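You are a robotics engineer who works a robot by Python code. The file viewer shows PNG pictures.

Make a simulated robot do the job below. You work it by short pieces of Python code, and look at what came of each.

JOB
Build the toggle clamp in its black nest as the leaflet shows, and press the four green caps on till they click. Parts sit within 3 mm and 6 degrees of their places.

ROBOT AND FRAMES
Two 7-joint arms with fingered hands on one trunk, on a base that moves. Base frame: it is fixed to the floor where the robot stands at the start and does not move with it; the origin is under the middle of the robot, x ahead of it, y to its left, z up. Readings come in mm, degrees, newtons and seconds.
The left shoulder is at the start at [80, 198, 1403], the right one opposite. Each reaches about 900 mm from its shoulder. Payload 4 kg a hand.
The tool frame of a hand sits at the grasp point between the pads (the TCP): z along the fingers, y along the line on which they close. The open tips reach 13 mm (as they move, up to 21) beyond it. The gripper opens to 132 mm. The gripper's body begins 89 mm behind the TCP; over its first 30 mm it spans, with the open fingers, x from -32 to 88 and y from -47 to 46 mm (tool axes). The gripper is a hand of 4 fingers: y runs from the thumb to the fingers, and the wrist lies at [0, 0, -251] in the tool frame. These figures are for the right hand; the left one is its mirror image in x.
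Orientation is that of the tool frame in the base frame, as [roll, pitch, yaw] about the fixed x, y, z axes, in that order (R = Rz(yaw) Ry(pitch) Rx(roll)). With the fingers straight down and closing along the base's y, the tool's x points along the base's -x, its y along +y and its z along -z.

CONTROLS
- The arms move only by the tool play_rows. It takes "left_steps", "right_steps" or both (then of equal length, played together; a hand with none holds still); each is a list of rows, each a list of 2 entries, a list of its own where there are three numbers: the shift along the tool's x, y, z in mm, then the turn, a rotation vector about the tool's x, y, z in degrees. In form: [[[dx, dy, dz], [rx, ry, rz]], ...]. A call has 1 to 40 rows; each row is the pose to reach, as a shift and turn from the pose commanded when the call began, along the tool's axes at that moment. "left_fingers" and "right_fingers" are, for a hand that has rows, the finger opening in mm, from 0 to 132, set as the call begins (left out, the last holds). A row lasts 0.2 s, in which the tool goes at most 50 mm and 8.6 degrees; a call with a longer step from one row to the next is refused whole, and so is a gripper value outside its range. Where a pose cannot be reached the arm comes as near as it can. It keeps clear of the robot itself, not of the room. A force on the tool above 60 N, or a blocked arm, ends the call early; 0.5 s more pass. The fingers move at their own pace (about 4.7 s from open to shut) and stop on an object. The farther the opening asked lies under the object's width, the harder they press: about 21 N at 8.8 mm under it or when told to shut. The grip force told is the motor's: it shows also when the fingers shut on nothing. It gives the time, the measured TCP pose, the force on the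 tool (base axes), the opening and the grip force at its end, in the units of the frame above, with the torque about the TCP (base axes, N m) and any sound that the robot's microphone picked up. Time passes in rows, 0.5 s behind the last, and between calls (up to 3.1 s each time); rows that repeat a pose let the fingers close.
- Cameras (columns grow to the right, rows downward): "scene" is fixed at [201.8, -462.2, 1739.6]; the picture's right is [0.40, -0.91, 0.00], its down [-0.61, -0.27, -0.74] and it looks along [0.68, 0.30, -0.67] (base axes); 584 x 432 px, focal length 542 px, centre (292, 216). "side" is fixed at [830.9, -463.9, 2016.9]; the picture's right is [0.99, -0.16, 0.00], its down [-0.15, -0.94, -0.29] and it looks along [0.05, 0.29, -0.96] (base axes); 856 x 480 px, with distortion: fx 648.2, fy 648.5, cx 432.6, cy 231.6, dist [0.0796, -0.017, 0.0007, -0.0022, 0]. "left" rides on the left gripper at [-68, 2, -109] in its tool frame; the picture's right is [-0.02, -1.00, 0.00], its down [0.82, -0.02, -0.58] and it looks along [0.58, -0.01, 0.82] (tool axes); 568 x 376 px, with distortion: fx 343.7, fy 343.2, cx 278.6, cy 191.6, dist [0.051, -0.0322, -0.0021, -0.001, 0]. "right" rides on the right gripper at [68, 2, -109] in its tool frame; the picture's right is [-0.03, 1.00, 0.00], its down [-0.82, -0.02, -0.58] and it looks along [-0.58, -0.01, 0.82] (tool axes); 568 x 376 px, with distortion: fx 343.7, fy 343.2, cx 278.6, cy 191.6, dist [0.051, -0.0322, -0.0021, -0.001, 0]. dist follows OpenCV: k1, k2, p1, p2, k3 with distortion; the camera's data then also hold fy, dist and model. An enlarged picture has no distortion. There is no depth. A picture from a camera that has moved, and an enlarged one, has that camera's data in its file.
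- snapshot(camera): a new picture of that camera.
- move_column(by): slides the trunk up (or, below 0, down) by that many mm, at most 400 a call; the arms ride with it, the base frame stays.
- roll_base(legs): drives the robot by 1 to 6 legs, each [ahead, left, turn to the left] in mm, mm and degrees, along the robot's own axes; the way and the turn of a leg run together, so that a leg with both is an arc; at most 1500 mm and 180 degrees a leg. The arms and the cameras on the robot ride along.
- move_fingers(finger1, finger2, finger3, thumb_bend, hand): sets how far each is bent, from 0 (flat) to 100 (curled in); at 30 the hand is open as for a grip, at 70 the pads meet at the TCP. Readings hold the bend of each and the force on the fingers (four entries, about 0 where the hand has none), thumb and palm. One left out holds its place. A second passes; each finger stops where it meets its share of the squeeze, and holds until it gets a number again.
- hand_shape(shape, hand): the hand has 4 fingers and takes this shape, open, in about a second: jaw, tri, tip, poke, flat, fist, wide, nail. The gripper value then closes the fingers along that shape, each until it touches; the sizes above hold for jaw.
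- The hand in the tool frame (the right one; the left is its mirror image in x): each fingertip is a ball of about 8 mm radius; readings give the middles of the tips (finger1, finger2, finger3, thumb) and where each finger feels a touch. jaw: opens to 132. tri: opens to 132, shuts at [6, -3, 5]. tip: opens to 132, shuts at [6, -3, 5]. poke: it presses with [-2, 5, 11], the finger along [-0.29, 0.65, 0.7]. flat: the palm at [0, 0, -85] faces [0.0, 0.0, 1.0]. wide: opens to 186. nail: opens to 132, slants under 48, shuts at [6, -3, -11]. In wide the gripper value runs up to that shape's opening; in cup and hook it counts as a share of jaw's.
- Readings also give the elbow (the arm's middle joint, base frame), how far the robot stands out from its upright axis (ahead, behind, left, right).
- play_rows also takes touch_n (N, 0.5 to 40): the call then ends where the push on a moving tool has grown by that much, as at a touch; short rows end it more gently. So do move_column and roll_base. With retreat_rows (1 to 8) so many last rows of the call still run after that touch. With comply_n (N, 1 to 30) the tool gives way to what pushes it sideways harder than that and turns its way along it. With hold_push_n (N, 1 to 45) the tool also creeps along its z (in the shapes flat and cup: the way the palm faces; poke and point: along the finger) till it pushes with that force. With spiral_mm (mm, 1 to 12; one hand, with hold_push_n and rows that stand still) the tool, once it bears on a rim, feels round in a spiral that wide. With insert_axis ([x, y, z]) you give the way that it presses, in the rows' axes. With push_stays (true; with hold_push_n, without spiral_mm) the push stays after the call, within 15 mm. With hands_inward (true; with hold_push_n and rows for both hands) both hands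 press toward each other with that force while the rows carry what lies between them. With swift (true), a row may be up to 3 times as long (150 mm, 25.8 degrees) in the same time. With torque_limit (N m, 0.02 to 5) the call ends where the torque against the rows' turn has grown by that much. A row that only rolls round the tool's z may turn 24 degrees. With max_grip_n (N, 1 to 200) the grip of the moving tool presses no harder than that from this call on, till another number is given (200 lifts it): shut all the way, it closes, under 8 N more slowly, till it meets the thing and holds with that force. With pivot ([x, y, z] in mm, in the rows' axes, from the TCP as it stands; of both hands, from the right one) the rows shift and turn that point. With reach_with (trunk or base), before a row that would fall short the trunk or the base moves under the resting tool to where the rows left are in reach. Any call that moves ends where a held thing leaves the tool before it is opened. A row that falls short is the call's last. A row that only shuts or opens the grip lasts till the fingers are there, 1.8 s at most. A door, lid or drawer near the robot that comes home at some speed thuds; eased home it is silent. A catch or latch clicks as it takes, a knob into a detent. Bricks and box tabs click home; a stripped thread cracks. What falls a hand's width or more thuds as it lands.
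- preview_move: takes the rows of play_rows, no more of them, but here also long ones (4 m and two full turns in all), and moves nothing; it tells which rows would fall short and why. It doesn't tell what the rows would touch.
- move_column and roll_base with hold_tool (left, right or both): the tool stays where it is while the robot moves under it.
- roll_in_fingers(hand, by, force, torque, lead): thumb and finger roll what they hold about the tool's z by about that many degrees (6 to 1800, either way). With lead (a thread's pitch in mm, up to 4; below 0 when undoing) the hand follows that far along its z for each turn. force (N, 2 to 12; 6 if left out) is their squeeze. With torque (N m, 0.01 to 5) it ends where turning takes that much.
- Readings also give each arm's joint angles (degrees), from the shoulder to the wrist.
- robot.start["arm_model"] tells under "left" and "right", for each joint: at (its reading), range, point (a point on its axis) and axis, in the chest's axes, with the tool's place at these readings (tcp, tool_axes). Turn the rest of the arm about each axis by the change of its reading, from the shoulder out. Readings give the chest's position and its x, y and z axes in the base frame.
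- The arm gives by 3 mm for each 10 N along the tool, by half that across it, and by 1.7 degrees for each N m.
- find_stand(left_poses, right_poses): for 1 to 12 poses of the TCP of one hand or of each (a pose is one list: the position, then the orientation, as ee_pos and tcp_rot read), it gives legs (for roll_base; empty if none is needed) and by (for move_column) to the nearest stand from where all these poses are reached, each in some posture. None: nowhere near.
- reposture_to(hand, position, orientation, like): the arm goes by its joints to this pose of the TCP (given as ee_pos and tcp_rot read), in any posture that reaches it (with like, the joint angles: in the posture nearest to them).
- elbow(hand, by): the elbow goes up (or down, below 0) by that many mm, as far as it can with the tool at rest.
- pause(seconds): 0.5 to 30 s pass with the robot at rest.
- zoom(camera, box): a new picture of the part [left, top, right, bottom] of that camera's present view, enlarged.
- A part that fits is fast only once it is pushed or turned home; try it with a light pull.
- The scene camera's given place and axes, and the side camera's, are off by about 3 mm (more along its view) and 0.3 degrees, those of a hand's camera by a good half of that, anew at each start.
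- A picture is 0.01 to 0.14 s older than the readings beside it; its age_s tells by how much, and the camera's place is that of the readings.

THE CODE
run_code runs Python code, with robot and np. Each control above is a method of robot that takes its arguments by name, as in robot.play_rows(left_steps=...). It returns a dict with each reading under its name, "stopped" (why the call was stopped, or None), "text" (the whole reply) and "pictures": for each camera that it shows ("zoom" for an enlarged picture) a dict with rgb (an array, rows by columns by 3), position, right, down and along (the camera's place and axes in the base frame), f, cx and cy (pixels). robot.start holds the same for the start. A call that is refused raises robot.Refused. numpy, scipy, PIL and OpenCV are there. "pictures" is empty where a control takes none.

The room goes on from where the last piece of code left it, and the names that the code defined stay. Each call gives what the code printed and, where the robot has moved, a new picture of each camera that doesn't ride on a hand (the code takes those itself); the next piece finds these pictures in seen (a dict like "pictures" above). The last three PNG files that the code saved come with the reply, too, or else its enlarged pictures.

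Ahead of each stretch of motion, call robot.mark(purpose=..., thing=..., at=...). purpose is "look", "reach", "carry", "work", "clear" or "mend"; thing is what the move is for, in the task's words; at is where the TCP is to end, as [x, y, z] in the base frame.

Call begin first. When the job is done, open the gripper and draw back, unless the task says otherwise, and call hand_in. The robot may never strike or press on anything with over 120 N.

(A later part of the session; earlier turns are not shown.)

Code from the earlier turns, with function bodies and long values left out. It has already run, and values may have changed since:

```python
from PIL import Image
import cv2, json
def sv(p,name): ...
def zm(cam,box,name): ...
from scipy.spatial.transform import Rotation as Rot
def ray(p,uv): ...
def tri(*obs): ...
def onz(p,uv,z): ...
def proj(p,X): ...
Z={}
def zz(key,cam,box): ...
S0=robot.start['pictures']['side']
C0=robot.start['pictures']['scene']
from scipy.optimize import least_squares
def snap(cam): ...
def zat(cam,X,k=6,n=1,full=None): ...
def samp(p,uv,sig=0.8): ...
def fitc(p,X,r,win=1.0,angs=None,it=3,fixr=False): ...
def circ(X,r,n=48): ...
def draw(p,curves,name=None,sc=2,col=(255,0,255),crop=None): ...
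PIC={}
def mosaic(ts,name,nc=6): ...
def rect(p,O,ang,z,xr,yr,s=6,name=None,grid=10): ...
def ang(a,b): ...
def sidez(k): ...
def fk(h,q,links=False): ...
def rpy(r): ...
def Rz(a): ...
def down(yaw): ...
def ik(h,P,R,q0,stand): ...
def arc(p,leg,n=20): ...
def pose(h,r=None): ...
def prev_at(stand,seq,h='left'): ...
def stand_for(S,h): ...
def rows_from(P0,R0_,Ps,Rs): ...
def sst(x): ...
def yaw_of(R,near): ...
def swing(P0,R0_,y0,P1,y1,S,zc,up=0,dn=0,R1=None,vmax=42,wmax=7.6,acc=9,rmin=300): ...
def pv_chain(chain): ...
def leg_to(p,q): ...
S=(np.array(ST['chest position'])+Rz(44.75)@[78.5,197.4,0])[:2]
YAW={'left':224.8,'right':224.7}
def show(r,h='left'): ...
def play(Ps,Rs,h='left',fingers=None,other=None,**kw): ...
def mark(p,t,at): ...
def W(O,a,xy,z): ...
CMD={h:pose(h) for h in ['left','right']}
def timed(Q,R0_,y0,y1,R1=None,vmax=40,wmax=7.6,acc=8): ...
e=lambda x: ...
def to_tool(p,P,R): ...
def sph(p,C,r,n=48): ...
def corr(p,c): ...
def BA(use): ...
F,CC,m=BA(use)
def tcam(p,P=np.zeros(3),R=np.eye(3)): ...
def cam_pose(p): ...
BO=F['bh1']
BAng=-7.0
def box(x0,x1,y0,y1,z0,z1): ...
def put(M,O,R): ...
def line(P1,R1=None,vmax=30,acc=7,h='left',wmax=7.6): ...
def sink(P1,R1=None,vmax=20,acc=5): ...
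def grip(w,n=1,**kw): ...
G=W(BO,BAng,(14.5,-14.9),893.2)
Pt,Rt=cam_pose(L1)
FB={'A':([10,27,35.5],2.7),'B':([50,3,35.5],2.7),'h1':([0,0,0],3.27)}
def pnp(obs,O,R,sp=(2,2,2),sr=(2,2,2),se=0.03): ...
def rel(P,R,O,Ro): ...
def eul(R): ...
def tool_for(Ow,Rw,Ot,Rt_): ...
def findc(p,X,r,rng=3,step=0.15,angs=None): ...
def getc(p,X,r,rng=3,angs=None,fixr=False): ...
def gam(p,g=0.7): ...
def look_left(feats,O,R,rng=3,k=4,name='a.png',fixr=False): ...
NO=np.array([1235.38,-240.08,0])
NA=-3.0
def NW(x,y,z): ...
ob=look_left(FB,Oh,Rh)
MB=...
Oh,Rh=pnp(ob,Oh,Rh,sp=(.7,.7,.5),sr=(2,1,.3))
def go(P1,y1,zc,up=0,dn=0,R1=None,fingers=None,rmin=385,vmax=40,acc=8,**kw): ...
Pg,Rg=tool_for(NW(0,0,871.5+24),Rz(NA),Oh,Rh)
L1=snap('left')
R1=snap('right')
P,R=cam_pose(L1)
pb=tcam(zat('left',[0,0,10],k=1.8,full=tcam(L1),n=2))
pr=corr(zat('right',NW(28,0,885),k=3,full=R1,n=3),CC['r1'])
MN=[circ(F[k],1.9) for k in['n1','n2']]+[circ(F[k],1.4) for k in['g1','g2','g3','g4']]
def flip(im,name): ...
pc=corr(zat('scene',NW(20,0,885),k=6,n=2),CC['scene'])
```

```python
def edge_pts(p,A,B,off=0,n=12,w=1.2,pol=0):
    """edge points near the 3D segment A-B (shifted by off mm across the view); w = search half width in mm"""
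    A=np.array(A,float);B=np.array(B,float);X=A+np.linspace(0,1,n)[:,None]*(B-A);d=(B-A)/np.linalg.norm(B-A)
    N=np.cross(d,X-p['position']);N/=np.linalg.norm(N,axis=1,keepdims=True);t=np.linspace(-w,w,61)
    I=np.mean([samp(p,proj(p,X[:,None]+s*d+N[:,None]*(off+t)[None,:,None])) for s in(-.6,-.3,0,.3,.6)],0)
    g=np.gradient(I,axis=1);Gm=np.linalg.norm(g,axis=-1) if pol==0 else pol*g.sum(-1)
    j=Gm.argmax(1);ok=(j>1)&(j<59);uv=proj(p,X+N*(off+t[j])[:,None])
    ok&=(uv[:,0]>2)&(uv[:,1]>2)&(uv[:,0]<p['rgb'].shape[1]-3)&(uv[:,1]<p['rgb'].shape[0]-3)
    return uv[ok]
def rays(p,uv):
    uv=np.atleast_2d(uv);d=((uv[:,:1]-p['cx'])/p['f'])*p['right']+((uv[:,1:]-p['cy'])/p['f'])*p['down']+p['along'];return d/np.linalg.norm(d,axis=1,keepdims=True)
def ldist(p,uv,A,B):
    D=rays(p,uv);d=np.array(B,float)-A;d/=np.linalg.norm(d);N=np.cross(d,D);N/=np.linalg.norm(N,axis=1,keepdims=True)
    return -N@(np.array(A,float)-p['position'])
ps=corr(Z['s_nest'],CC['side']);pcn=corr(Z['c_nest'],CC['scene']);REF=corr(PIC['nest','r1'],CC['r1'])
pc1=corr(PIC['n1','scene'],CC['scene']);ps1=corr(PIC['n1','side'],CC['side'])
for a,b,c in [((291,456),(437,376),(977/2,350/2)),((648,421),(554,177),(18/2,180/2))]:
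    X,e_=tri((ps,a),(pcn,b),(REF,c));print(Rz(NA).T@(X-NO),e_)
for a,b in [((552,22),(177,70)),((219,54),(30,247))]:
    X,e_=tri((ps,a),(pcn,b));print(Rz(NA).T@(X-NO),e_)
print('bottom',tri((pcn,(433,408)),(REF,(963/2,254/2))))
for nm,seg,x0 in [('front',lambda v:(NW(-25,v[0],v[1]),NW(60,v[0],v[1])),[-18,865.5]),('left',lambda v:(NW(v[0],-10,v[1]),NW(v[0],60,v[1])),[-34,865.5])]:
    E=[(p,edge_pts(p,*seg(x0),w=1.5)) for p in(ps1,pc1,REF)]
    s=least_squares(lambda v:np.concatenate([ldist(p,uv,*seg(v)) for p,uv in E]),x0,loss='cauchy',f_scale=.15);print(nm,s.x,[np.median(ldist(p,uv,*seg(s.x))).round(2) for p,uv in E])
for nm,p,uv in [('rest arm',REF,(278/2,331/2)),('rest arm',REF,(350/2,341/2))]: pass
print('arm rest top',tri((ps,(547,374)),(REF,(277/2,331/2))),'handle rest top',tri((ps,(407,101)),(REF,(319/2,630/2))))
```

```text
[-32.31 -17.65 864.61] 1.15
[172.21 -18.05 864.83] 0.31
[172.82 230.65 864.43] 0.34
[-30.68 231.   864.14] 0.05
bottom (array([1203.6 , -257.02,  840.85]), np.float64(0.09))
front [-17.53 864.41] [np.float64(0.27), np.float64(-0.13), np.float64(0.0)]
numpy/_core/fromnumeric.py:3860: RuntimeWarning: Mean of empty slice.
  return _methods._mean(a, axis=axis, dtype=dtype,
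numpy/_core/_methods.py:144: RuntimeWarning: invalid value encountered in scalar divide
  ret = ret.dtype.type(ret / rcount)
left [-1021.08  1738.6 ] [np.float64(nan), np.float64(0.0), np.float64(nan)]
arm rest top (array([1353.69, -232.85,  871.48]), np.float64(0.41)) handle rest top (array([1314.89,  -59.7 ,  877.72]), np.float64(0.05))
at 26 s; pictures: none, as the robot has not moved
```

```python
ZN=864.55
REFBOX=None
def zbox(cam,box,n=2):
    ps_=[robot.zoom(camera=cam,box=box)['pictures']['zoom'] for i in range(n)]
    p=dict(ps_[0]);p['rgb']=np.mean([q['rgb'].astype(np.float32) for q in ps_],0);return p
k_=REF['f']/343.7
l_=278.6+0.5-(REF['cx']+0.5)/k_;t_=191.6+0.5-(REF['cy']+0.5)/k_
LM=[F['g1']-[0,0,3],F['g2']-[0,0,3],F['g3']-[0,0,5],F['g4']-[0,0,5],onz(REF,(44/2,428/2),870),onz(REF,(566/2,658/2),870),onz(REF,(726/2,521/2),870),onz(REF,(977/2,350/2),ZN),onz(REF,(963/2,254/2),840.6),onz(REF,(45/2,72/2),840.6),onz(REF,(282/2,551/2),ZN)]
def loc_right(verbose=True):
    full=snap('right');p=zat('right',[1290,-235,875],k=2.3,n=2,full=full);c=CC['r1'].copy()
    for it in range(2):
        q=corr(p,c);ob=[]
        for X in LM:
            g=np.arange(-18,19)*0.42;g2=np.arange(-28,29)*0.42
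            def patch(pp,g):
                a,b=np.meshgrid(g,g);return samp(pp,proj(pp,X+a[...,None]*REF['right']+b[...,None]*REF['down'])).mean(-1).astype(np.float32)
            M=cv2.matchTemplate(patch(q,g2),patch(REF,g),cv2.TM_CCOEFF_NORMED);i,j=np.unravel_index(M.argmax(),M.shape)
            if M.max()<0.85 or not(0<i<20 and 0<j<20): continue
            sp=lambda a,b,c_:0.5*(a-c_)/(a-2*b+c_)
            d=np.array([j-10+sp(*M[i,j-1:j+2]),i-10+sp(*M[i-1:i+2,j])])*0.42
            ob.append((X,proj(q,X+d[0]*REF['right']+d[1]*REF['down'])))
        f=lambda v:np.r_[np.concatenate([(proj(corr(p,v),X)-uv)/0.15 for X,uv in ob]),(v-CC['r1'])/[.8,.8,.8,.15,.15,.15]]
        s=least_squares(f,c,loss='soft_l1');c=s.x
    if verbose: print('   right loc',len(ob),c-CC['r1'],'cost %.1f'%s.cost)
    return full,c
R1,cr=loc_right()
def zr(X,k=6,n=2): return corr(zat('right',X,k=k,n=n,full=corr(R1,cr)),cr)
def zs(cam,X,k=6,n=2): return corr(zat(cam,X,k=k,n=n,full=corr({'side':S0,'scene':C0}[cam],CC[cam])),CC[cam])
def look_world(cam,feats,O,R,rng=2.5,tl=None):
    obs={}
    for nm,ft in feats.items():
        x,r0_=ft[:2];an=ft[2] if len(ft)>2 else None;Xw=O+R@np.array(x,float)
        p=zr(Xw) if cam=='right' else zs(cam,Xw,n=3);q=to_tool(p,O,R)
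        X,r_,e_,uv=getc(q,x,r0_,rng*(2 if cam=='right' else 1),angs=an,fixr=True);obs[nm,cam]=(p,uv,np.array(x,float));print('   ',cam,nm,'d',X-x,'e %.3f'%e_)
        if tl is not None:
            im=draw(gam(q),[circ(X,r_)],sc=3,crop=(uv[0],uv[1],45)) if cam=='right' else draw(gam(q),[circ(X,r_)],sc=5,crop=(uv[0],uv[1],27))
            tl.append(im[::-1,::-1] if cam=='right' else im)
    return obs
def joint(obL,obW,Oh,Rh,P,R,sp=(.7,.7,.5),sr=(1.5,1.5,1),LW=(),LL=(),LN=(),PN=()):
    """obL: part circles in left cam; obW: in world cams; LW/LL: part lines (p,uv,A,B,off); LN/PN: nest lines/points in left cam"""
    rv=lambda v:Rot.from_rotvec(np.radians(v)).as_matrix()
    def un(v): return rv(v[3:6])@Oh+v[:3],rv(v[3:6])@Rh,P+v[6:9],rv(v[9:])@R
    def f(v):
        O1,R1_,P1,Rt1=un(v);Ow,Rw=P1+Rt1@O1,Rt1@R1_;o=[]
        for p,uv,x in obL.values(): c,d=ray(p,uv);o+=list(np.cross(O1+R1_@x-c,d)/0.06)
        for (nm,cam),(p,uv,x) in obW.items(): c,d=ray(p,uv);o+=list(np.cross(Ow+Rw@x-c,d)/(0.08 if cam=='right' else 0.15))
        for p,uv,A,B,off in LW: o+=list((ldist(p,uv,Ow+Rw@A,Ow+Rw@B)-off)/0.3)
        for p,uv,A,B,off in LL: o+=list((ldist(p,uv,O1+R1_@A,O1+R1_@B)-off)/0.3)
        for p,uv,A,B,off in LN: o+=list((ldist(p,uv,Rt1.T@(A-P1),Rt1.T@(B-P1))-off)/0.5)
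        for p,uv,X in PN: c,d=ray(p,uv);o+=list(np.cross(Rt1.T@(X-P1)-c,d)/0.08)
        return np.r_[o,v[:3]/sp,v[3:6]/sr,v[6:9]/0.45,v[9:]/0.12]
    s=least_squares(f,np.zeros(12),loss='soft_l1');print('   joint: part',s.x[:6],'tool',s.x[6:],'cost %.1f'%s.cost);return un(s.x)
def lines(p,O,R,segs,w=1.2,n=10):
    out=[]
    for sg in segs:
        A,B=np.array(sg[0],float),np.array(sg[1],float)
        for off in ([0] if len(sg)<3 else [-sg[2],sg[2]]):
            out.append((p,edge_pts(p,O+R@A,O+R@B,off,n,w),A,B,off))
    return out
def now():
    P,R=cam_pose(snap('left'));P2,R2=pose('left');return (P+P2)/2,Rot.from_matrix([R,R2]).mean().as_matrix()
def nrep(O,R,pts=()):
    print('   nest frame: origin',Rz(NA).T@(O-NO),'rot',eul(Rz(NA).T@R),[(Rz(NA).T@(O+R@np.array(x,float)-NO)).round(2).tolist() for x in pts])
P,R=now();tl=[]
obL=look_left({k:FB[k] for k in['B','h1']},Oh,Rh)
obW=look_world('right',{k:FB[k] for k in 'AB'},P+R@Oh,R@Rh,tl=tl);obW.update(look_world('scene',{'B':FB['B']},P+R@Oh,R@Rh,tl=tl));mosaic(tl,'b.png',3)
O1,R1_,P1,Rt1=joint(obL,obW,Oh,Rh,P,R);Ow,Rw=P1+Rt1@O1,Rt1@R1_;nrep(Ow,Rw)
LW=lines(obW['B','right'][0],Ow,Rw,[([50,3,17],[50,3,32],4)],w=.7)+lines(obW['A','right'][0],Ow,Rw,[([10,27,24],[10,27,32],4)],w=.7)
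pb=tcam(zat('left',O1+R1_@[50,3,18],k=3.5,full=tcam(L1),n=2));LL=lines(pb,O1,R1_,[([50,3,2],[50,3,31],4)],w=.6)
O1,R1_,P1,Rt1=joint(obL,obW,Oh,Rh,P,R,LW=LW,LL=LL);Ow,Rw=P1+Rt1@O1,Rt1@R1_;nrep(Ow,Rw,[[0,0,-6],[26,0,-6]]);print(P1,eul(Rt1))
flip(draw(gam(zr(NW(28,0,885),k=3)),put(MB,Ow,Rw)+MN),'c.png')
```

```text
right loc 10 [-0.53 -0.94 -0.34 -0.12  0.09  0.07] cost 13.2
    B d [-0.26  0.59  0.  ] r 2.66 e 0.006
    h1 d [ 0.01 -0.15  0.  ] r 3.30 e 0.014
    right A d [-3.29  2.26  0.  ] e 0.056
    right B d [-1.36 -3.53  0.  ] e 0.088
    scene B d [-1.68  0.89  0.  ] e 0.099
   joint: part [-0.15 -0.    0.42 -0.71  0.02 -1.27] tool [-1.53  0.34  0.36  0.1   0.19 -0.08] cost 37.2
   nest frame: origin [ -0.11  -0.15 893.12] rot [0.8  0.27 1.22] []
   joint: part [ 0.38  0.17  1.05 -0.06  0.26 -0.96] tool [-1.25  0.07  1.38  0.14  0.2  -0.02] cost 51.6
   nest frame: origin [ -0.36  -0.31 893.41] rot [0.19 0.54 0.97] [[-0.41, -0.3, 887.41], [25.58, 0.15, 887.17]]
[1247.79 -257.06  910.43] [177.32   0.57 176.9 ]
at 26 s; pictures: a.png, b.png, c.png
```

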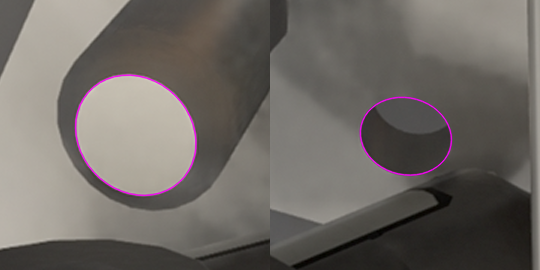

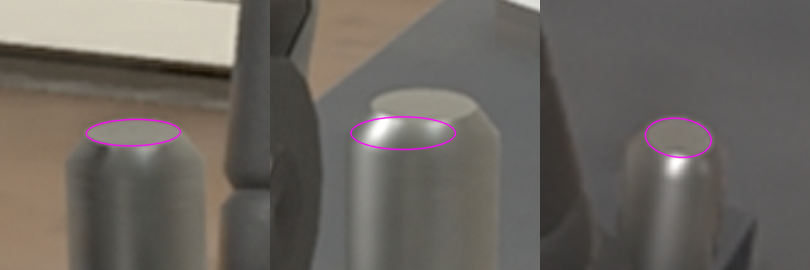

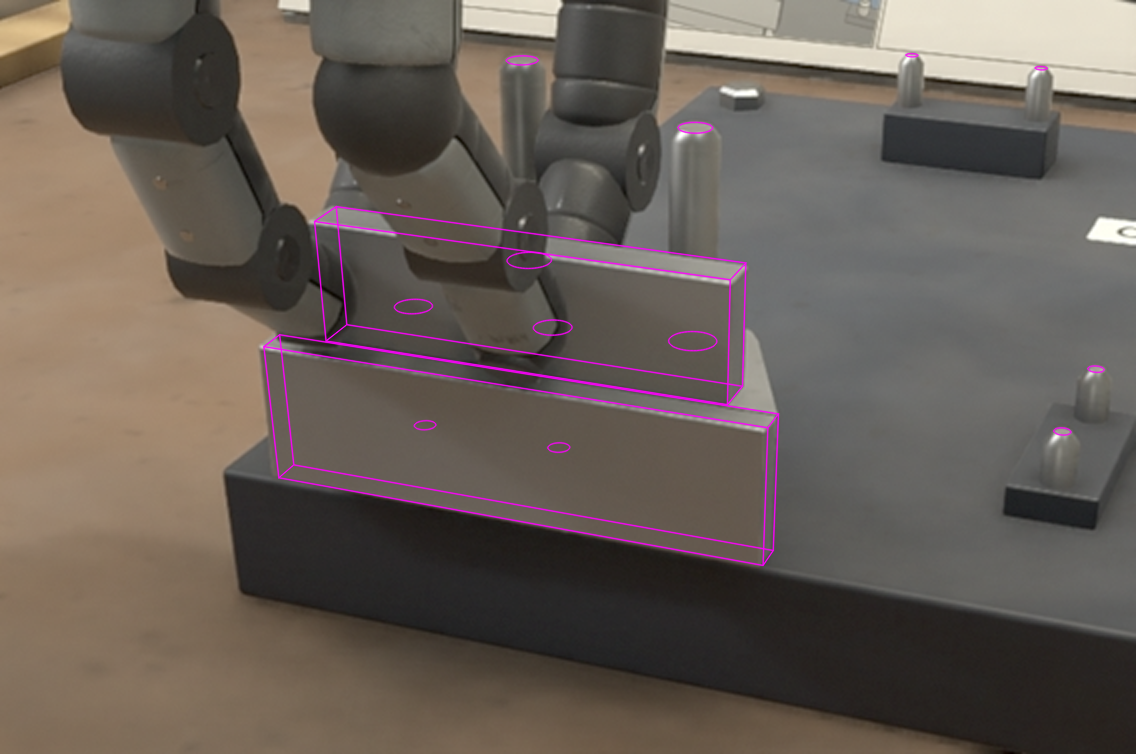

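```python
tl=[]
obW=look_world('right',{k:FB[k] for k in 'AB'},Ow,Rw,rng=0.3,tl=tl);obW.update(look_world('scene',{'B':FB['B']},Ow,Rw,rng=.5,tl=tl))
pr=zr(Ow+Rw@[28,-22,-8],k=5.5,n=3);pc=zs('scene',Ow,n=4)
O1,R1_,P1,Rt1=joint(obL,obW,Oh,Rh,P,R,LW=LW,LL=LL,sp=(1,1,1));Ow,Rw=P1+Rt1@O1,Rt1@R1_;nrep(Ow,Rw,[[0,0,-6],[26,0,-6]]);print(P1,eul(Rt1))
def dots(M,st=4):
    o=[]
    for c in M:
        if len(c)>20: o+=[c[i:i+2] for i in range(0,len(c)-1,4)];continue
        for a,b in zip(c[:-1],c[1:]):
            L=np.linalg.norm(b-a)
            o+=[np.array([a+(b-a)*s/L,a+(b-a)*min(s+.6,L)/L]) for s in np.arange(0,L,st)]
    return o
flip(draw(gam(pr),put(dots(MB),Ow,Rw)),'a.png')
uv=proj(pc,Ow+Rw@[15,0,5]);draw(gam(pc),put(dots(MB),Ow,Rw)+dots(MN),'b.png',sc=3,crop=(uv[0],uv[1],150))
mosaic(tl,'c.png',3)
```

```text
right A d [-0.24  0.43  0.  ] e 0.061
    right B d [-0.03 -0.    0.  ] e 0.078
    scene B d [ 0.05 -0.01  0.  ] e 0.113
   joint: part [ 0.54  0.23  1.38  0.02  0.33 -0.98] tool [-1.05 -0.11  1.88  0.09  0.13 -0.03] cost 20.0
   nest frame: origin [ -0.3   -0.44 893.54] rot [0.07 0.54 0.99] [[-0.36, -0.44, 887.54], [25.63, 0.01, 887.3]]
[1247.99 -257.23  910.93] [177.37   0.64 176.9 ]
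at 26 s; pictures: a.png, b.png, c.png
```

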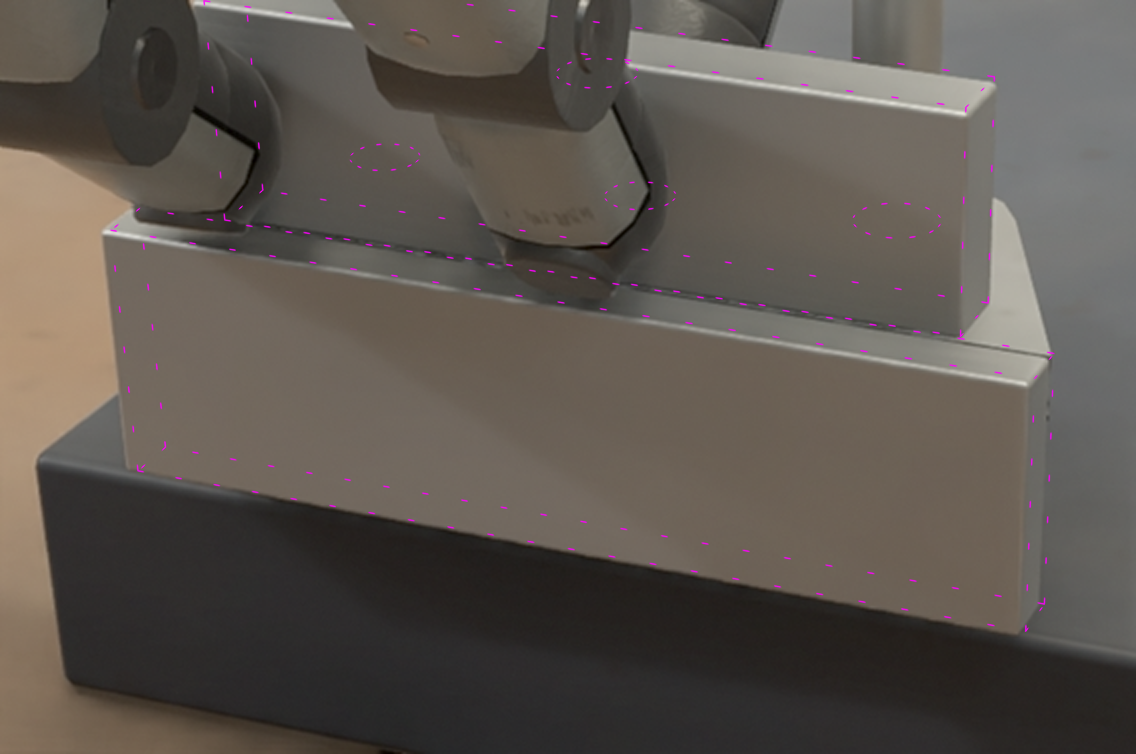

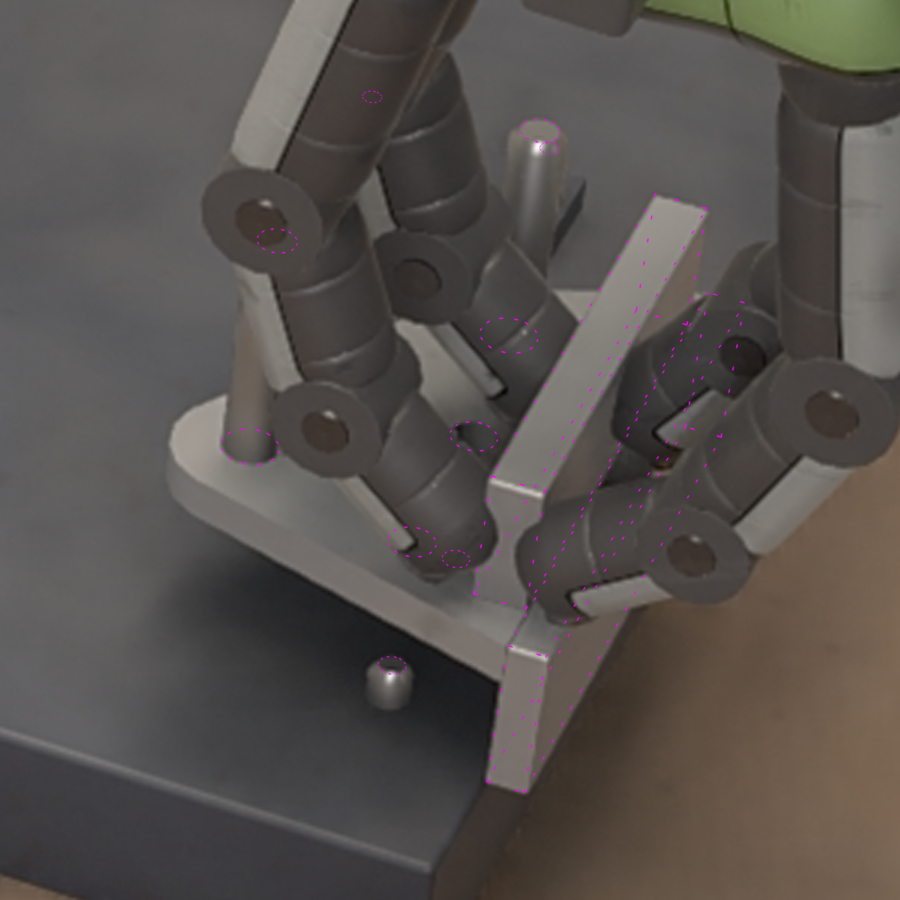

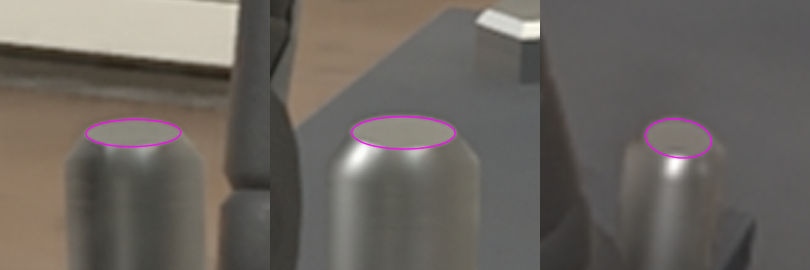

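```python
def fix(Ow,Rw,Og,Rg,Ptool):
    dR=Rg@Rw.T;return CMD['left'][0]+(Og+dR@(Ptool-Ow))-Ptool,dR@CMD['left'][1]
Oh,Rh=O1,R1_
Pg,Rg=fix(Ow,Rw,NW(0.2,-0.1,871.14+6+2.2),Rz(NA)@rpy([0,-.2,0]),P1)
r=play(*sink(Pg,Rg,vmax=6,acc=3),touch_n=4)
def meas_base():
    global R1,cr,Ow,Rw,P1,Rt1,Oh,Rh
    R1,cr=loc_right();P,R=now();P=P+[-.7,0,1.5];tl=[]
    obL=look_left({k:FB[k] for k in['B','h1']},Oh,Rh,rng=1,name=None)
    obW=look_world('right',{k:FB[k] for k in 'AB'},P+R@Oh,R@Rh,rng=1,tl=tl);obW.update(look_world('scene',{'B':FB['B']},P+R@Oh,R@Rh,rng=1.5,tl=tl));mosaic(tl,'c.png',3)
    Oh,Rh,P1,Rt1=joint(obL,obW,Oh,Rh,P,R,sp=(.3,.3,.3),sr=(.5,.5,.3));Ow,Rw=P1+Rt1@Oh,Rt1@Rh;nrep(Ow,Rw,[[0,0,-6],[26,0,-6]])
    flip(draw(gam(zr(NW(28,0,880),k=3.5)),put(dots(MB),NW(0,0,Ow[2]),Rz(NA))),'a.png')
    pc=zs('scene',Ow,n=3);uv=proj(pc,Ow+Rw@[15,0,5]);draw(gam(pc),put(dots(MB),NW(0,0,Ow[2]),Rz(NA)),'b.png',sc=3,crop=(uv[0],uv[1],130))
meas_base()
```

```text
t 27.1 stop: stopped in row 3 (left hand): the force on the tool changed by as much as was asked; the commanded pose now lies on the row's line, as far along as the tool got | pos [1247.2, -256.3, 905.4] rot [177.5, 1.2, 176.2] F [-0.4, -1.1, -2.6] T [-0.06, 0.04, -0.02] gap 3.2 grip 20.4
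   tips [[-18.0, 10.6, 5.1], [18.3, 8.8, 5.2], [18.3, -7.9, 4.9], [-18.7, -8.0, 4.5]] ff [20.9, 18.1, 17.5, 0.0, 21.8, 0.0] bend [69.0, 69.0, 70.0, 69.0] q [-14.4, -31.6, 69.8, 61.4, 39.5, -119.9, 96.6] chest z 1393.5
   >> left_touch: [[-18.7, 4.7, 5.1], [18.2, 4.7, 3.9], [18.8, -3.1, 4.7], [-18.4, -2.2, 5.0]]
   >> left joints allow a turn about the tool's z of: [280.0, -80.0]
   >> stops so far: 1
   >> stopped in row 3 (left hand): the force on the tool changed by as much as was asked; the commanded pose now lies on the row's line, as far along as the tool got
   right loc 10 [-0.6  -1.19 -0.29 -0.1   0.09  0.06] cost 13.3
    B d [-0.13  0.35  0.  ] r 2.71 e 0.003
    h1 d [ 0.07 -0.18  0.  ] r 3.32 e 0.015
    right A d [ 0.08 -0.27  0.  ] e 0.083
    right B d [-0.08  0.36  0.  ] e 0.049
    scene B d [-1.05  0.58  0.  ] e 0.124
   joint: part [ 0.02  0.05  0.07  0.36 -0.1  -0.31] tool [-0.06  0.44  0.02  0.03  0.06 -0.03] cost 2.9
   nest frame: origin [ -0.71   0.87 889.14] rot [-0.44 -0.15  0.56] [[-0.69, 0.82, 883.15], [25.31, 1.08, 883.22]]
at 27 s; pictures: scene, side, c.png, a.png, b.png
```

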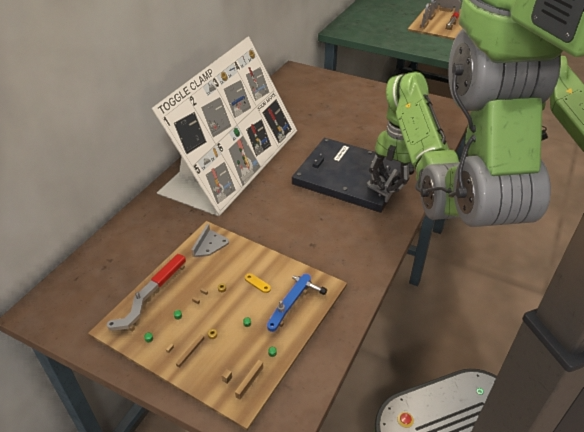

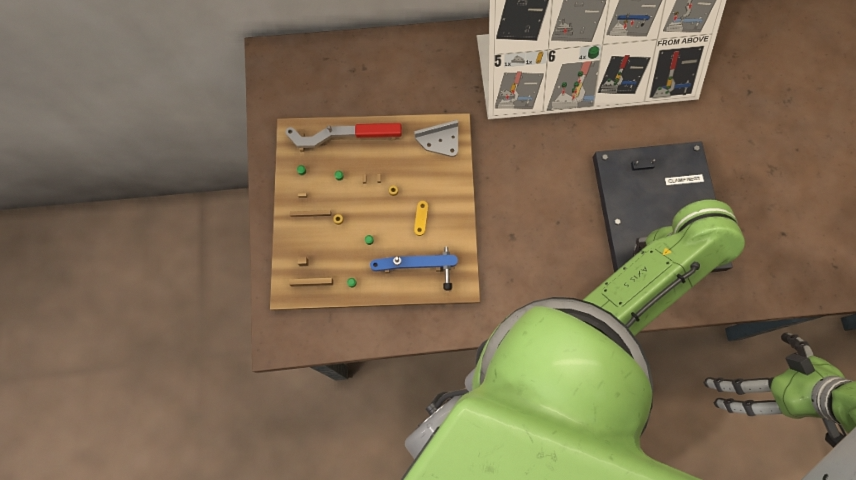

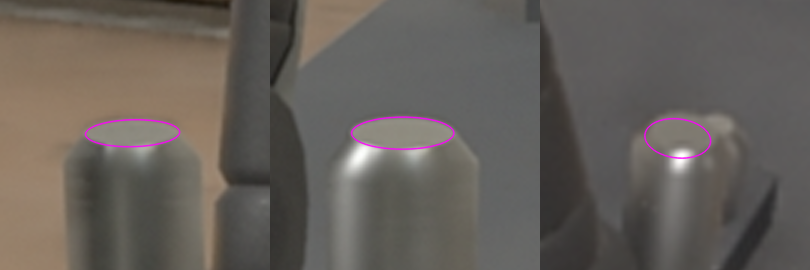

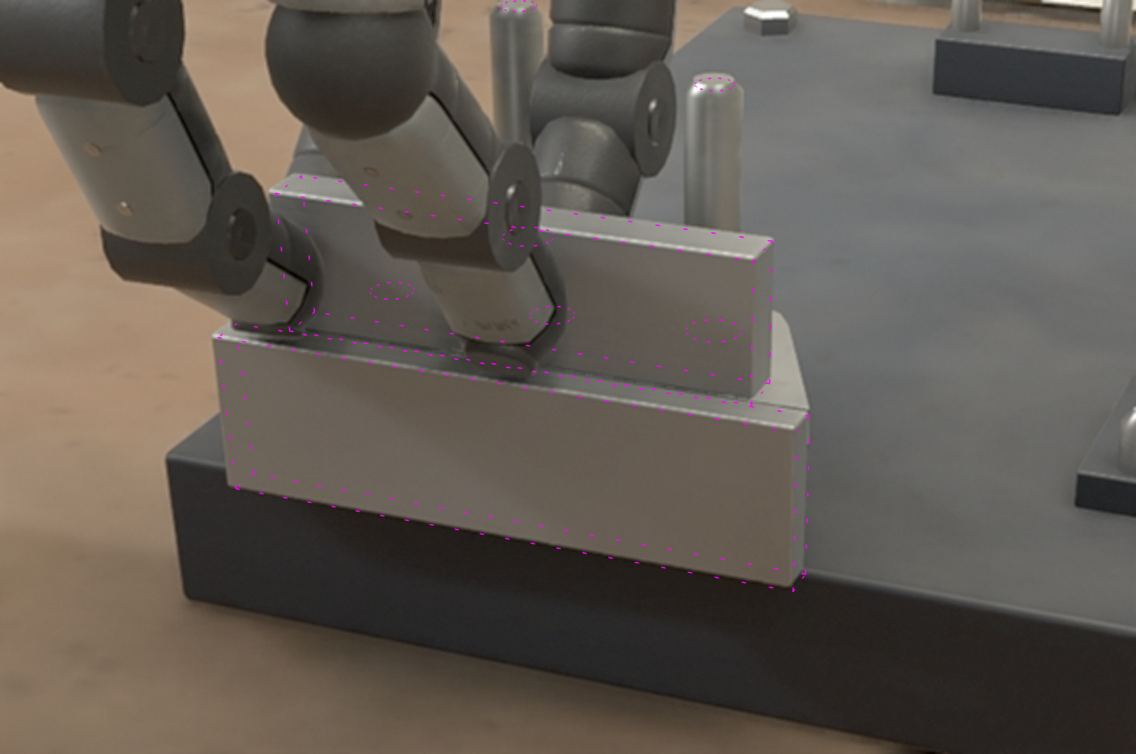

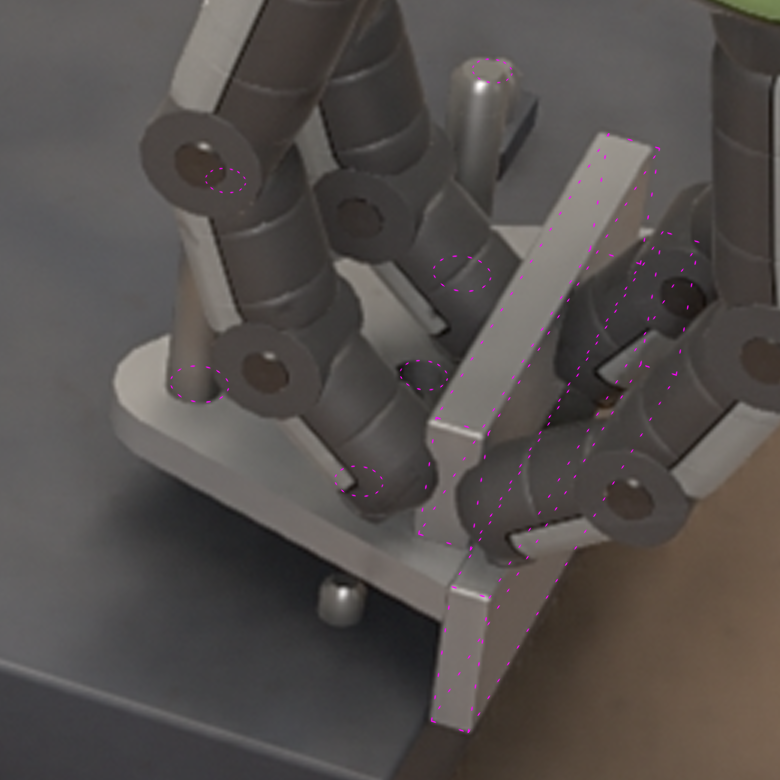

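```python
Pg,Rg=fix(Ow,Rw,NW(0.1,-0.1,871.14+6+2.0),Rz(NA),P1);P0=CMD['left'][0]
Ps=[np.r_[Pg[:2],z] for z in [P0[2]+0.4]+list(P0[2]+(Pg[2]-P0[2])*np.array([.1,.4,.8,1]))]
r=play(Ps,[Rg]*5,touch_n=4);meas_base()
```

```text
t 28.3 stop: None | pos [1247.7, -258.6, 895.4] rot [177.0, 1.2, 175.2] F [-0.8, 0.1, -3.5] T [-0.02, 0.09, 0.0] gap 3.2 grip 21.1
   tips [[-18.0, 10.6, 5.1], [18.3, 8.8, 5.2], [18.3, -7.9, 4.9], [-18.7, -8.0, 4.5]] ff [20.8, 18.0, 17.4, 0.0, 21.4, 0.0] bend [69.0, 69.0, 70.0, 69.0] q [-15.0, -31.2, 68.2, 61.5, 37.9, -117.8, 95.0] chest z 1393.6
   >> left_touch: [[-18.5, 5.2, 5.3], [17.7, 4.4, 4.0], [18.9, -3.2, 5.0], [-18.2, -2.3, 5.0]]
   >> left joints allow a turn about the tool's z of: [280.0, -80.0]
   >> stops so far: 1
   meas-cmd [-0.13 -1.03  0.17] [ 0.05 -0.17 -0.43]
   right loc 10 [-0.52 -1.03 -0.25 -0.11  0.09  0.08] cost 14.0
    B d [ 0.05 -0.14  0.  ] r 2.72 e 0.004
    h1 d [-0.04  0.03  0.  ] r 3.34 e 0.011
    right A d [-0.2   1.39  0.  ] e 0.067
    right B d [0.45 0.16 0.  ] e 0.105
    scene B d [ 0.5  -0.07  0.  ] e 0.115
   joint: part [-0.08 -0.08  0.02 -0.41  0.13 -0.06] tool [ 0.4   0.07  0.16  0.05  0.08 -0.02] cost 1.6
   nest frame: origin [  0.13  -0.61 880.27] rot [ 0.46  0.05 -0.34] [[0.12, -0.56, 874.27], [26.12, -0.72, 874.24]]
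at 28 s; pictures: scene, side, c.png, a.png, b.png
```

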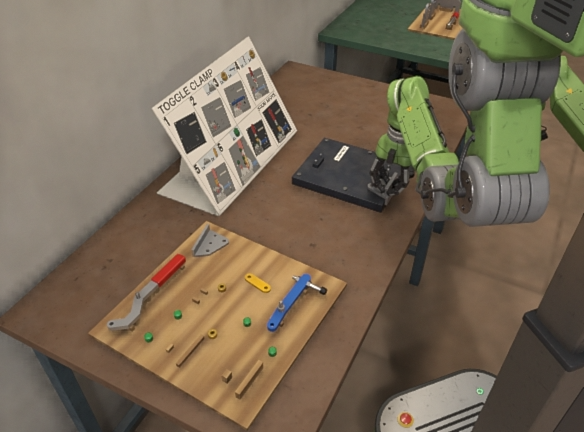

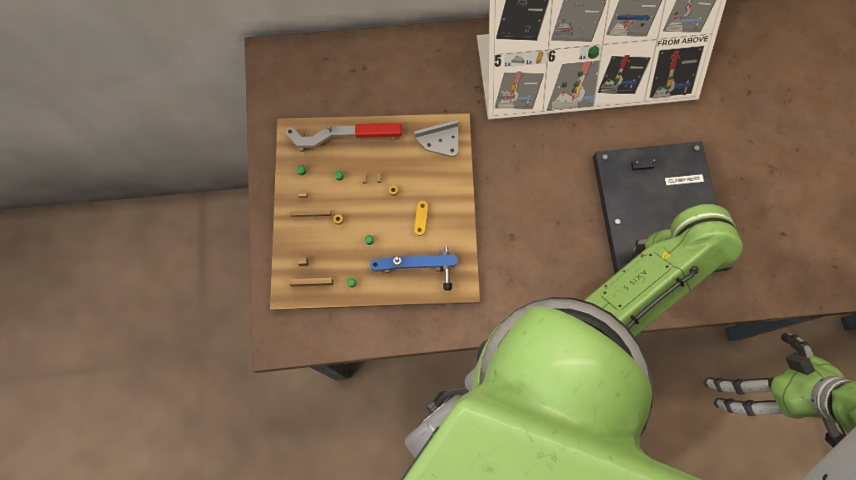

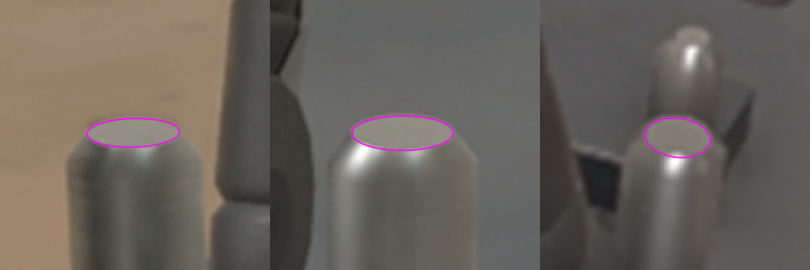

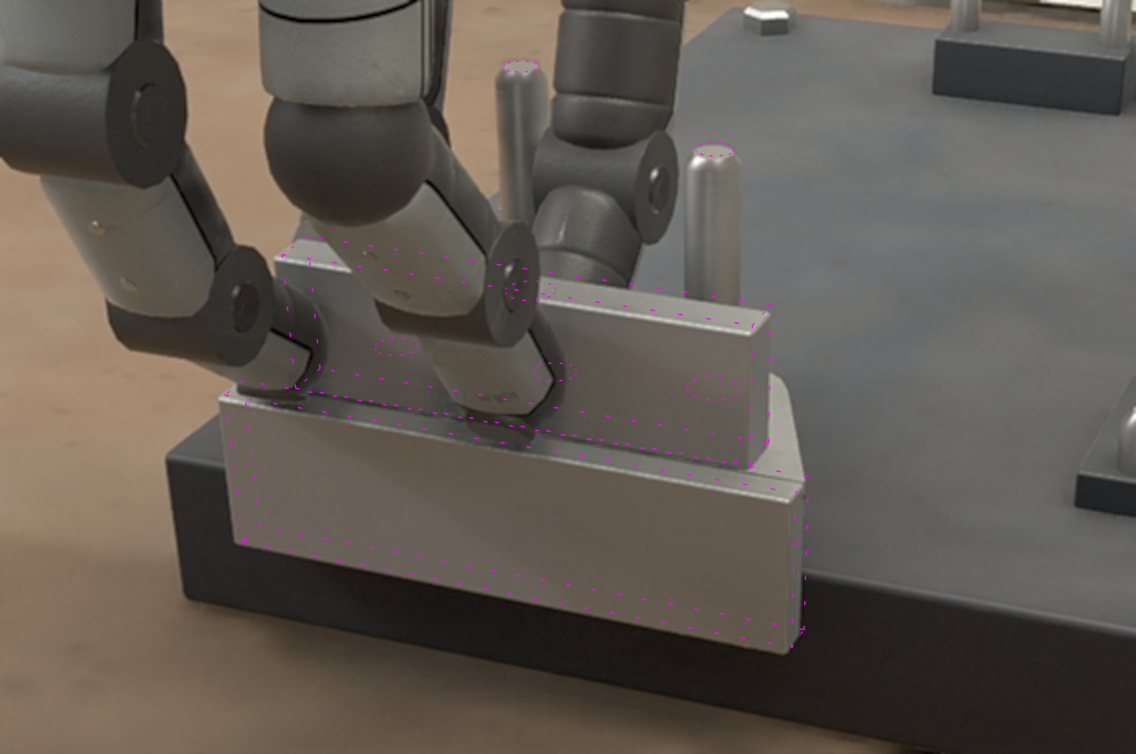

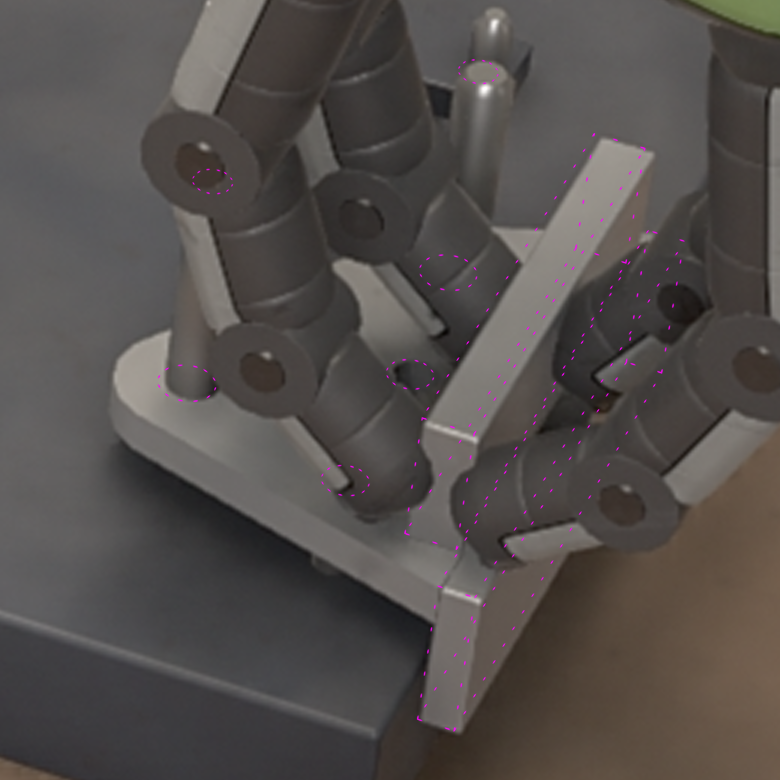

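```python
def insert(Pg,Rg,step=2.0,touch=8,**kw):
    P0=CMD['left'][0];n=int(np.ceil(abs(Pg[2]-P0[2])/step))
    zs_=np.r_[P0[2]-0.3,np.linspace(P0[2]-0.3,Pg[2],n+1)[1:]]
    r=play([np.r_[Pg[:2],z] for z in zs_],[Rg]*len(zs_),touch_n=touch,**kw)
    if r['stopped']: CMD['left']=(np.r_[Pg[:2],CMD['left'][0][2]],Rg)
    return r
Pg,Rg=fix(Ow,Rw,NW(0.2,-0.2,ZN+6-2.0),Rz(NA-0.1)@rpy([.2,0,0]),P1)
r=insert(Pg,Rg,touch=9);meas_base()
```

```text
t 29.9 stop: None | pos [1248.6, -256.3, 886.4] rot [177.0, 1.2, 175.1] F [-0.7, 1.3, 1.6] T [-0.05, 0.14, 0.01] gap 3.2 grip 21.0
   tips [[-18.0, 10.6, 5.1], [18.3, 8.8, 5.2], [18.3, -7.9, 4.9], [-18.7, -8.0, 4.5]] ff [22.4, 18.7, 17.0, 0.0, 22.7, 0.0] bend [69.0, 70.0, 70.0, 69.0] q [-14.9, -30.4, 66.7, 60.9, 36.9, -115.9, 93.9] chest z 1394.5
   >> left_touch: [[-18.5, 5.4, 4.9], [18.4, 5.3, 3.9], [19.7, -3.9, 4.9], [-18.8, -2.8, 5.0]]
   >> left joints allow a turn about the tool's z of: [270.0, -80.0]
   >> stops so far: 1
   meas-cmd [0.62 0.73 2.8 ] [ 0.31 -0.13 -0.77]
   right loc 10 [-1.47 -0.57  0.3  -0.02  0.31 -0.  ] cost 29.0
    B d [-0.25  0.31  0.  ] r 2.71 e 0.004
    h1 d [-0.11 -0.18  0.  ] r 3.33 e 0.012
    right A d [-1.46 -2.08  0.  ] e 0.055
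    right B d [-0.44 -1.71  0.  ] e 0.069
    scene B d [1.77 0.27 0.  ] e 0.093
   joint: part [-0.09 -0.14  0.4  -0.81  0.06 -1.14] tool [-0.57 -1.03 -0.35 -0.01 -0.02  0.32] cost 25.7
   nest frame: origin [ -1.18  -0.81 870.04] rot [ 1.2  -0.1   1.06] [[-1.18, -0.68, 864.04], [24.82, -0.2, 864.09]]
at 30 s; pictures: scene, side, c.png, a.png, b.png
```

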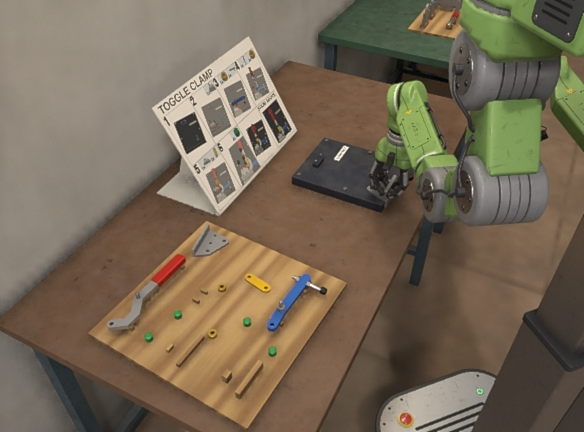

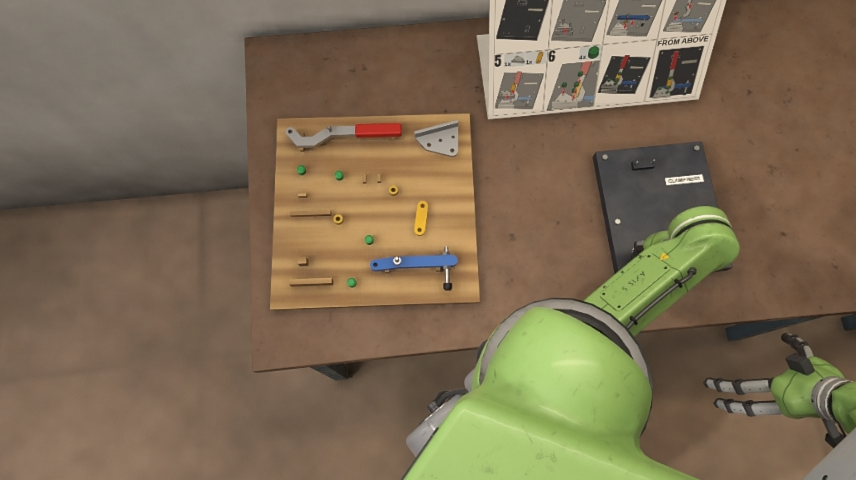

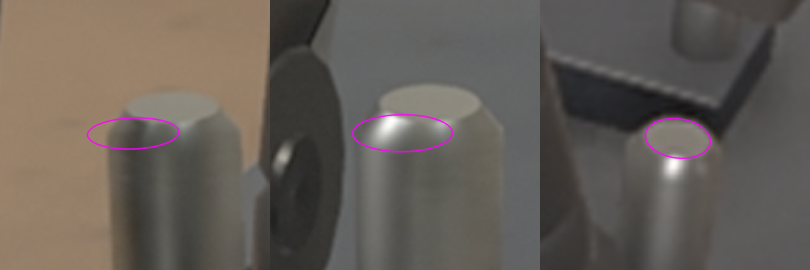

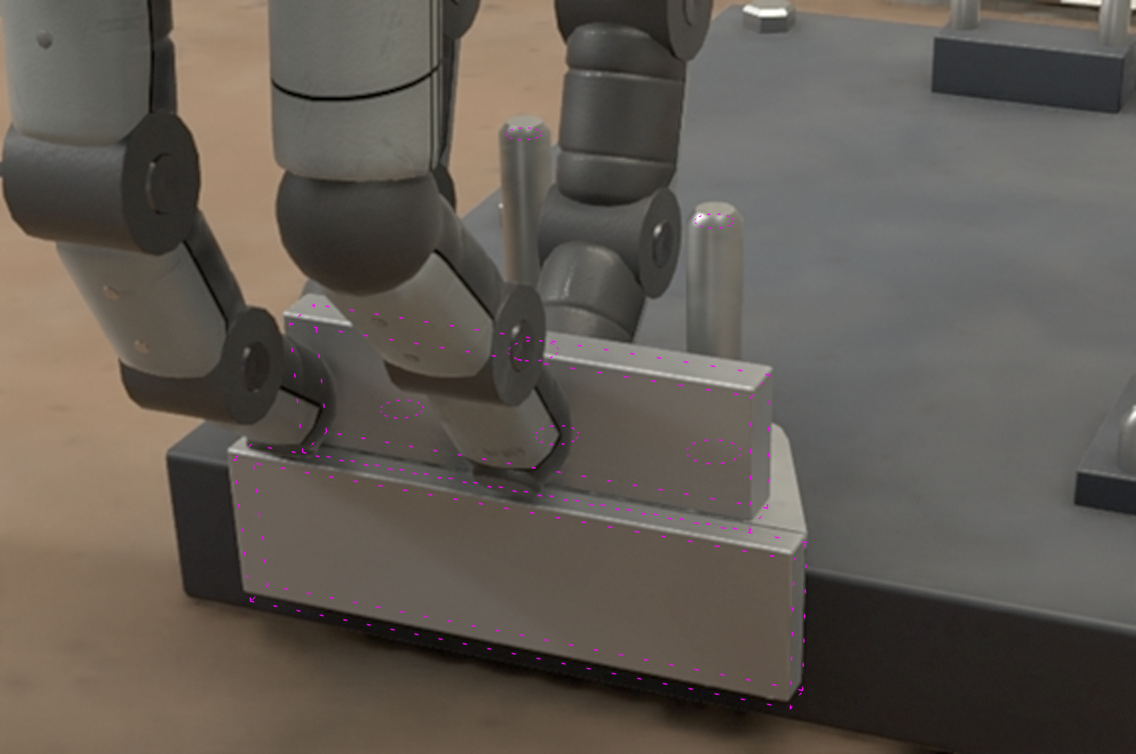

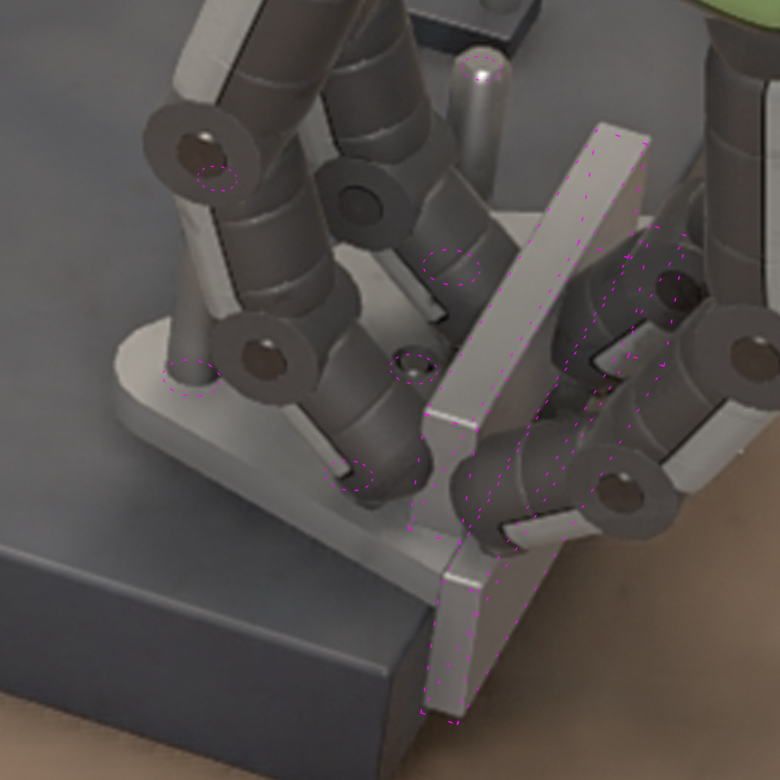

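```python
st_=corr(Z['s_top'],CC['side']);sm_=corr(Z['s_mid'],CC['side'])
print('block',[onz(st_,uv,859.5)[:2] for uv in[(130,332),(147,331),(148,371),(131,372)]],'long',[onz(sm_,uv,859.5)[:2] for uv in[(75,217),(75,243)]])
def pinch_tcp(X,yaw,z): return np.r_[np.array(X)[:2]+18*np.array([np.cos(np.radians(yaw)),np.sin(np.radians(yaw))]),z]
for y in(72,90,100):
    T=pinch_tcp(F['ring1'],y,0);print(y,[(T+down(y)@[a,b*23,0])[:2].round().tolist() for a in(-18,18) for b in(-1,1)])
def leave(w,P1,y1,zc,up,dn=10,rmin=385,vmax=40,acc=8,**kw):
    Ps,Rs=swing(*CMD['left'],YAW['left'],P1,y1,S,zc,up=up,dn=dn,vmax=vmax,acc=acc,rmin=rmin)
    Ps=[CMD['left'][0]]+Ps;Rs=[CMD['left'][1]]+Rs
    t=robot.preview_move(left_steps=rows_from(*CMD['left'],Ps,Rs))['text'].split('\n')[0];print(len(Ps),t);assert 'short' not in t
    return play(Ps,Rs,fingers=w,**kw)
CMD['left']=(np.array([1248.3,-257.3,885.9]),now()[1])
mark('clear','base plate of the toggle clamp',CMD['left'][0])
r=grip(17)
G=pinch_tcp(F['ring1'],80,890)
mark('reach','first brass spacer',G)
r=go(G,80,945,up=40,dn=12)
```

```text
block [array([796.22,  14.05]), array([801.95,  13.53]), array([800.39,  -0.91]), array([794.68,  -0.38])] long [array([700.28, -45.32]), array([699.5, -52.5])]
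72 [[800.0, -15.0], [844.0, -30.0], [811.0, 19.0], [855.0, 5.0]]
90 [[799.0, -22.0], [845.0, -22.0], [799.0, 14.0], [845.0, 14.0]]
100 [[799.0, -26.0], [845.0, -18.0], [793.0, 9.0], [838.0, 17.0]]
t 31.9 stop: None | pos [1248.5, -256.3, 886.4] rot [177.0, 1.3, 175.1] F [0.1, 0.5, 0.4] T [-0.01, 0.0, 0.01] gap 17.8 grip 0.0
   tips [[-18.0, 17.2, 5.0], [17.7, 15.8, 4.7], [17.9, -15.9, 4.3], [-18.8, -16.7, 6.2]] ff [0.1, 0.0, 0.1, 0.0, 0.0, 0.0] bend [65.0, 65.0, 65.0, 64.0] q [-14.8, -30.6, 66.8, 61.1, 36.9, -115.9, 93.8] chest z 1394.4
   >> left_mean force: [-0.06, 0.04, -0.27]
   >> right_mean force: [0.24, -0.15, -0.13]
   >> left joints allow a turn about the tool's z of: [270.0, -80.0]
   >> stops so far: 1
   meas-cmd [0.2 1.  0.5] [ 0.03 -0.06  0.01]
20 every row is in reach
t 37.0 stop: None | pos [824.0, -8.9, 885.2] rot [179.8, 0.0, 80.4] F [-0.3, -0.7, -0.3] T [-0.01, -0.08, -0.02] gap 18.0 grip 0.1
   tips [[-18.0, 17.2, 5.0], [17.3, 16.9, 5.4], [17.9, -15.9, 4.3], [-18.8, -16.7, 6.2]] ff [0.0, 0.0, 0.0, 0.0, 0.0, 0.0] bend [65.0, 65.0, 65.0, 64.0] q [59.9, 3.2, 36.1, 61.6, 44.6, -126.0, -69.7] chest z 1389.7
   >> left joints allow a turn about the tool's z of: [100.0, -250.0]
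   >> stops so far: 1
   meas-cmd [-1.04 -4.13 -4.8 ] [-0.03 -0.2   0.4 ]
at 37 s; pictures: scene, side
```

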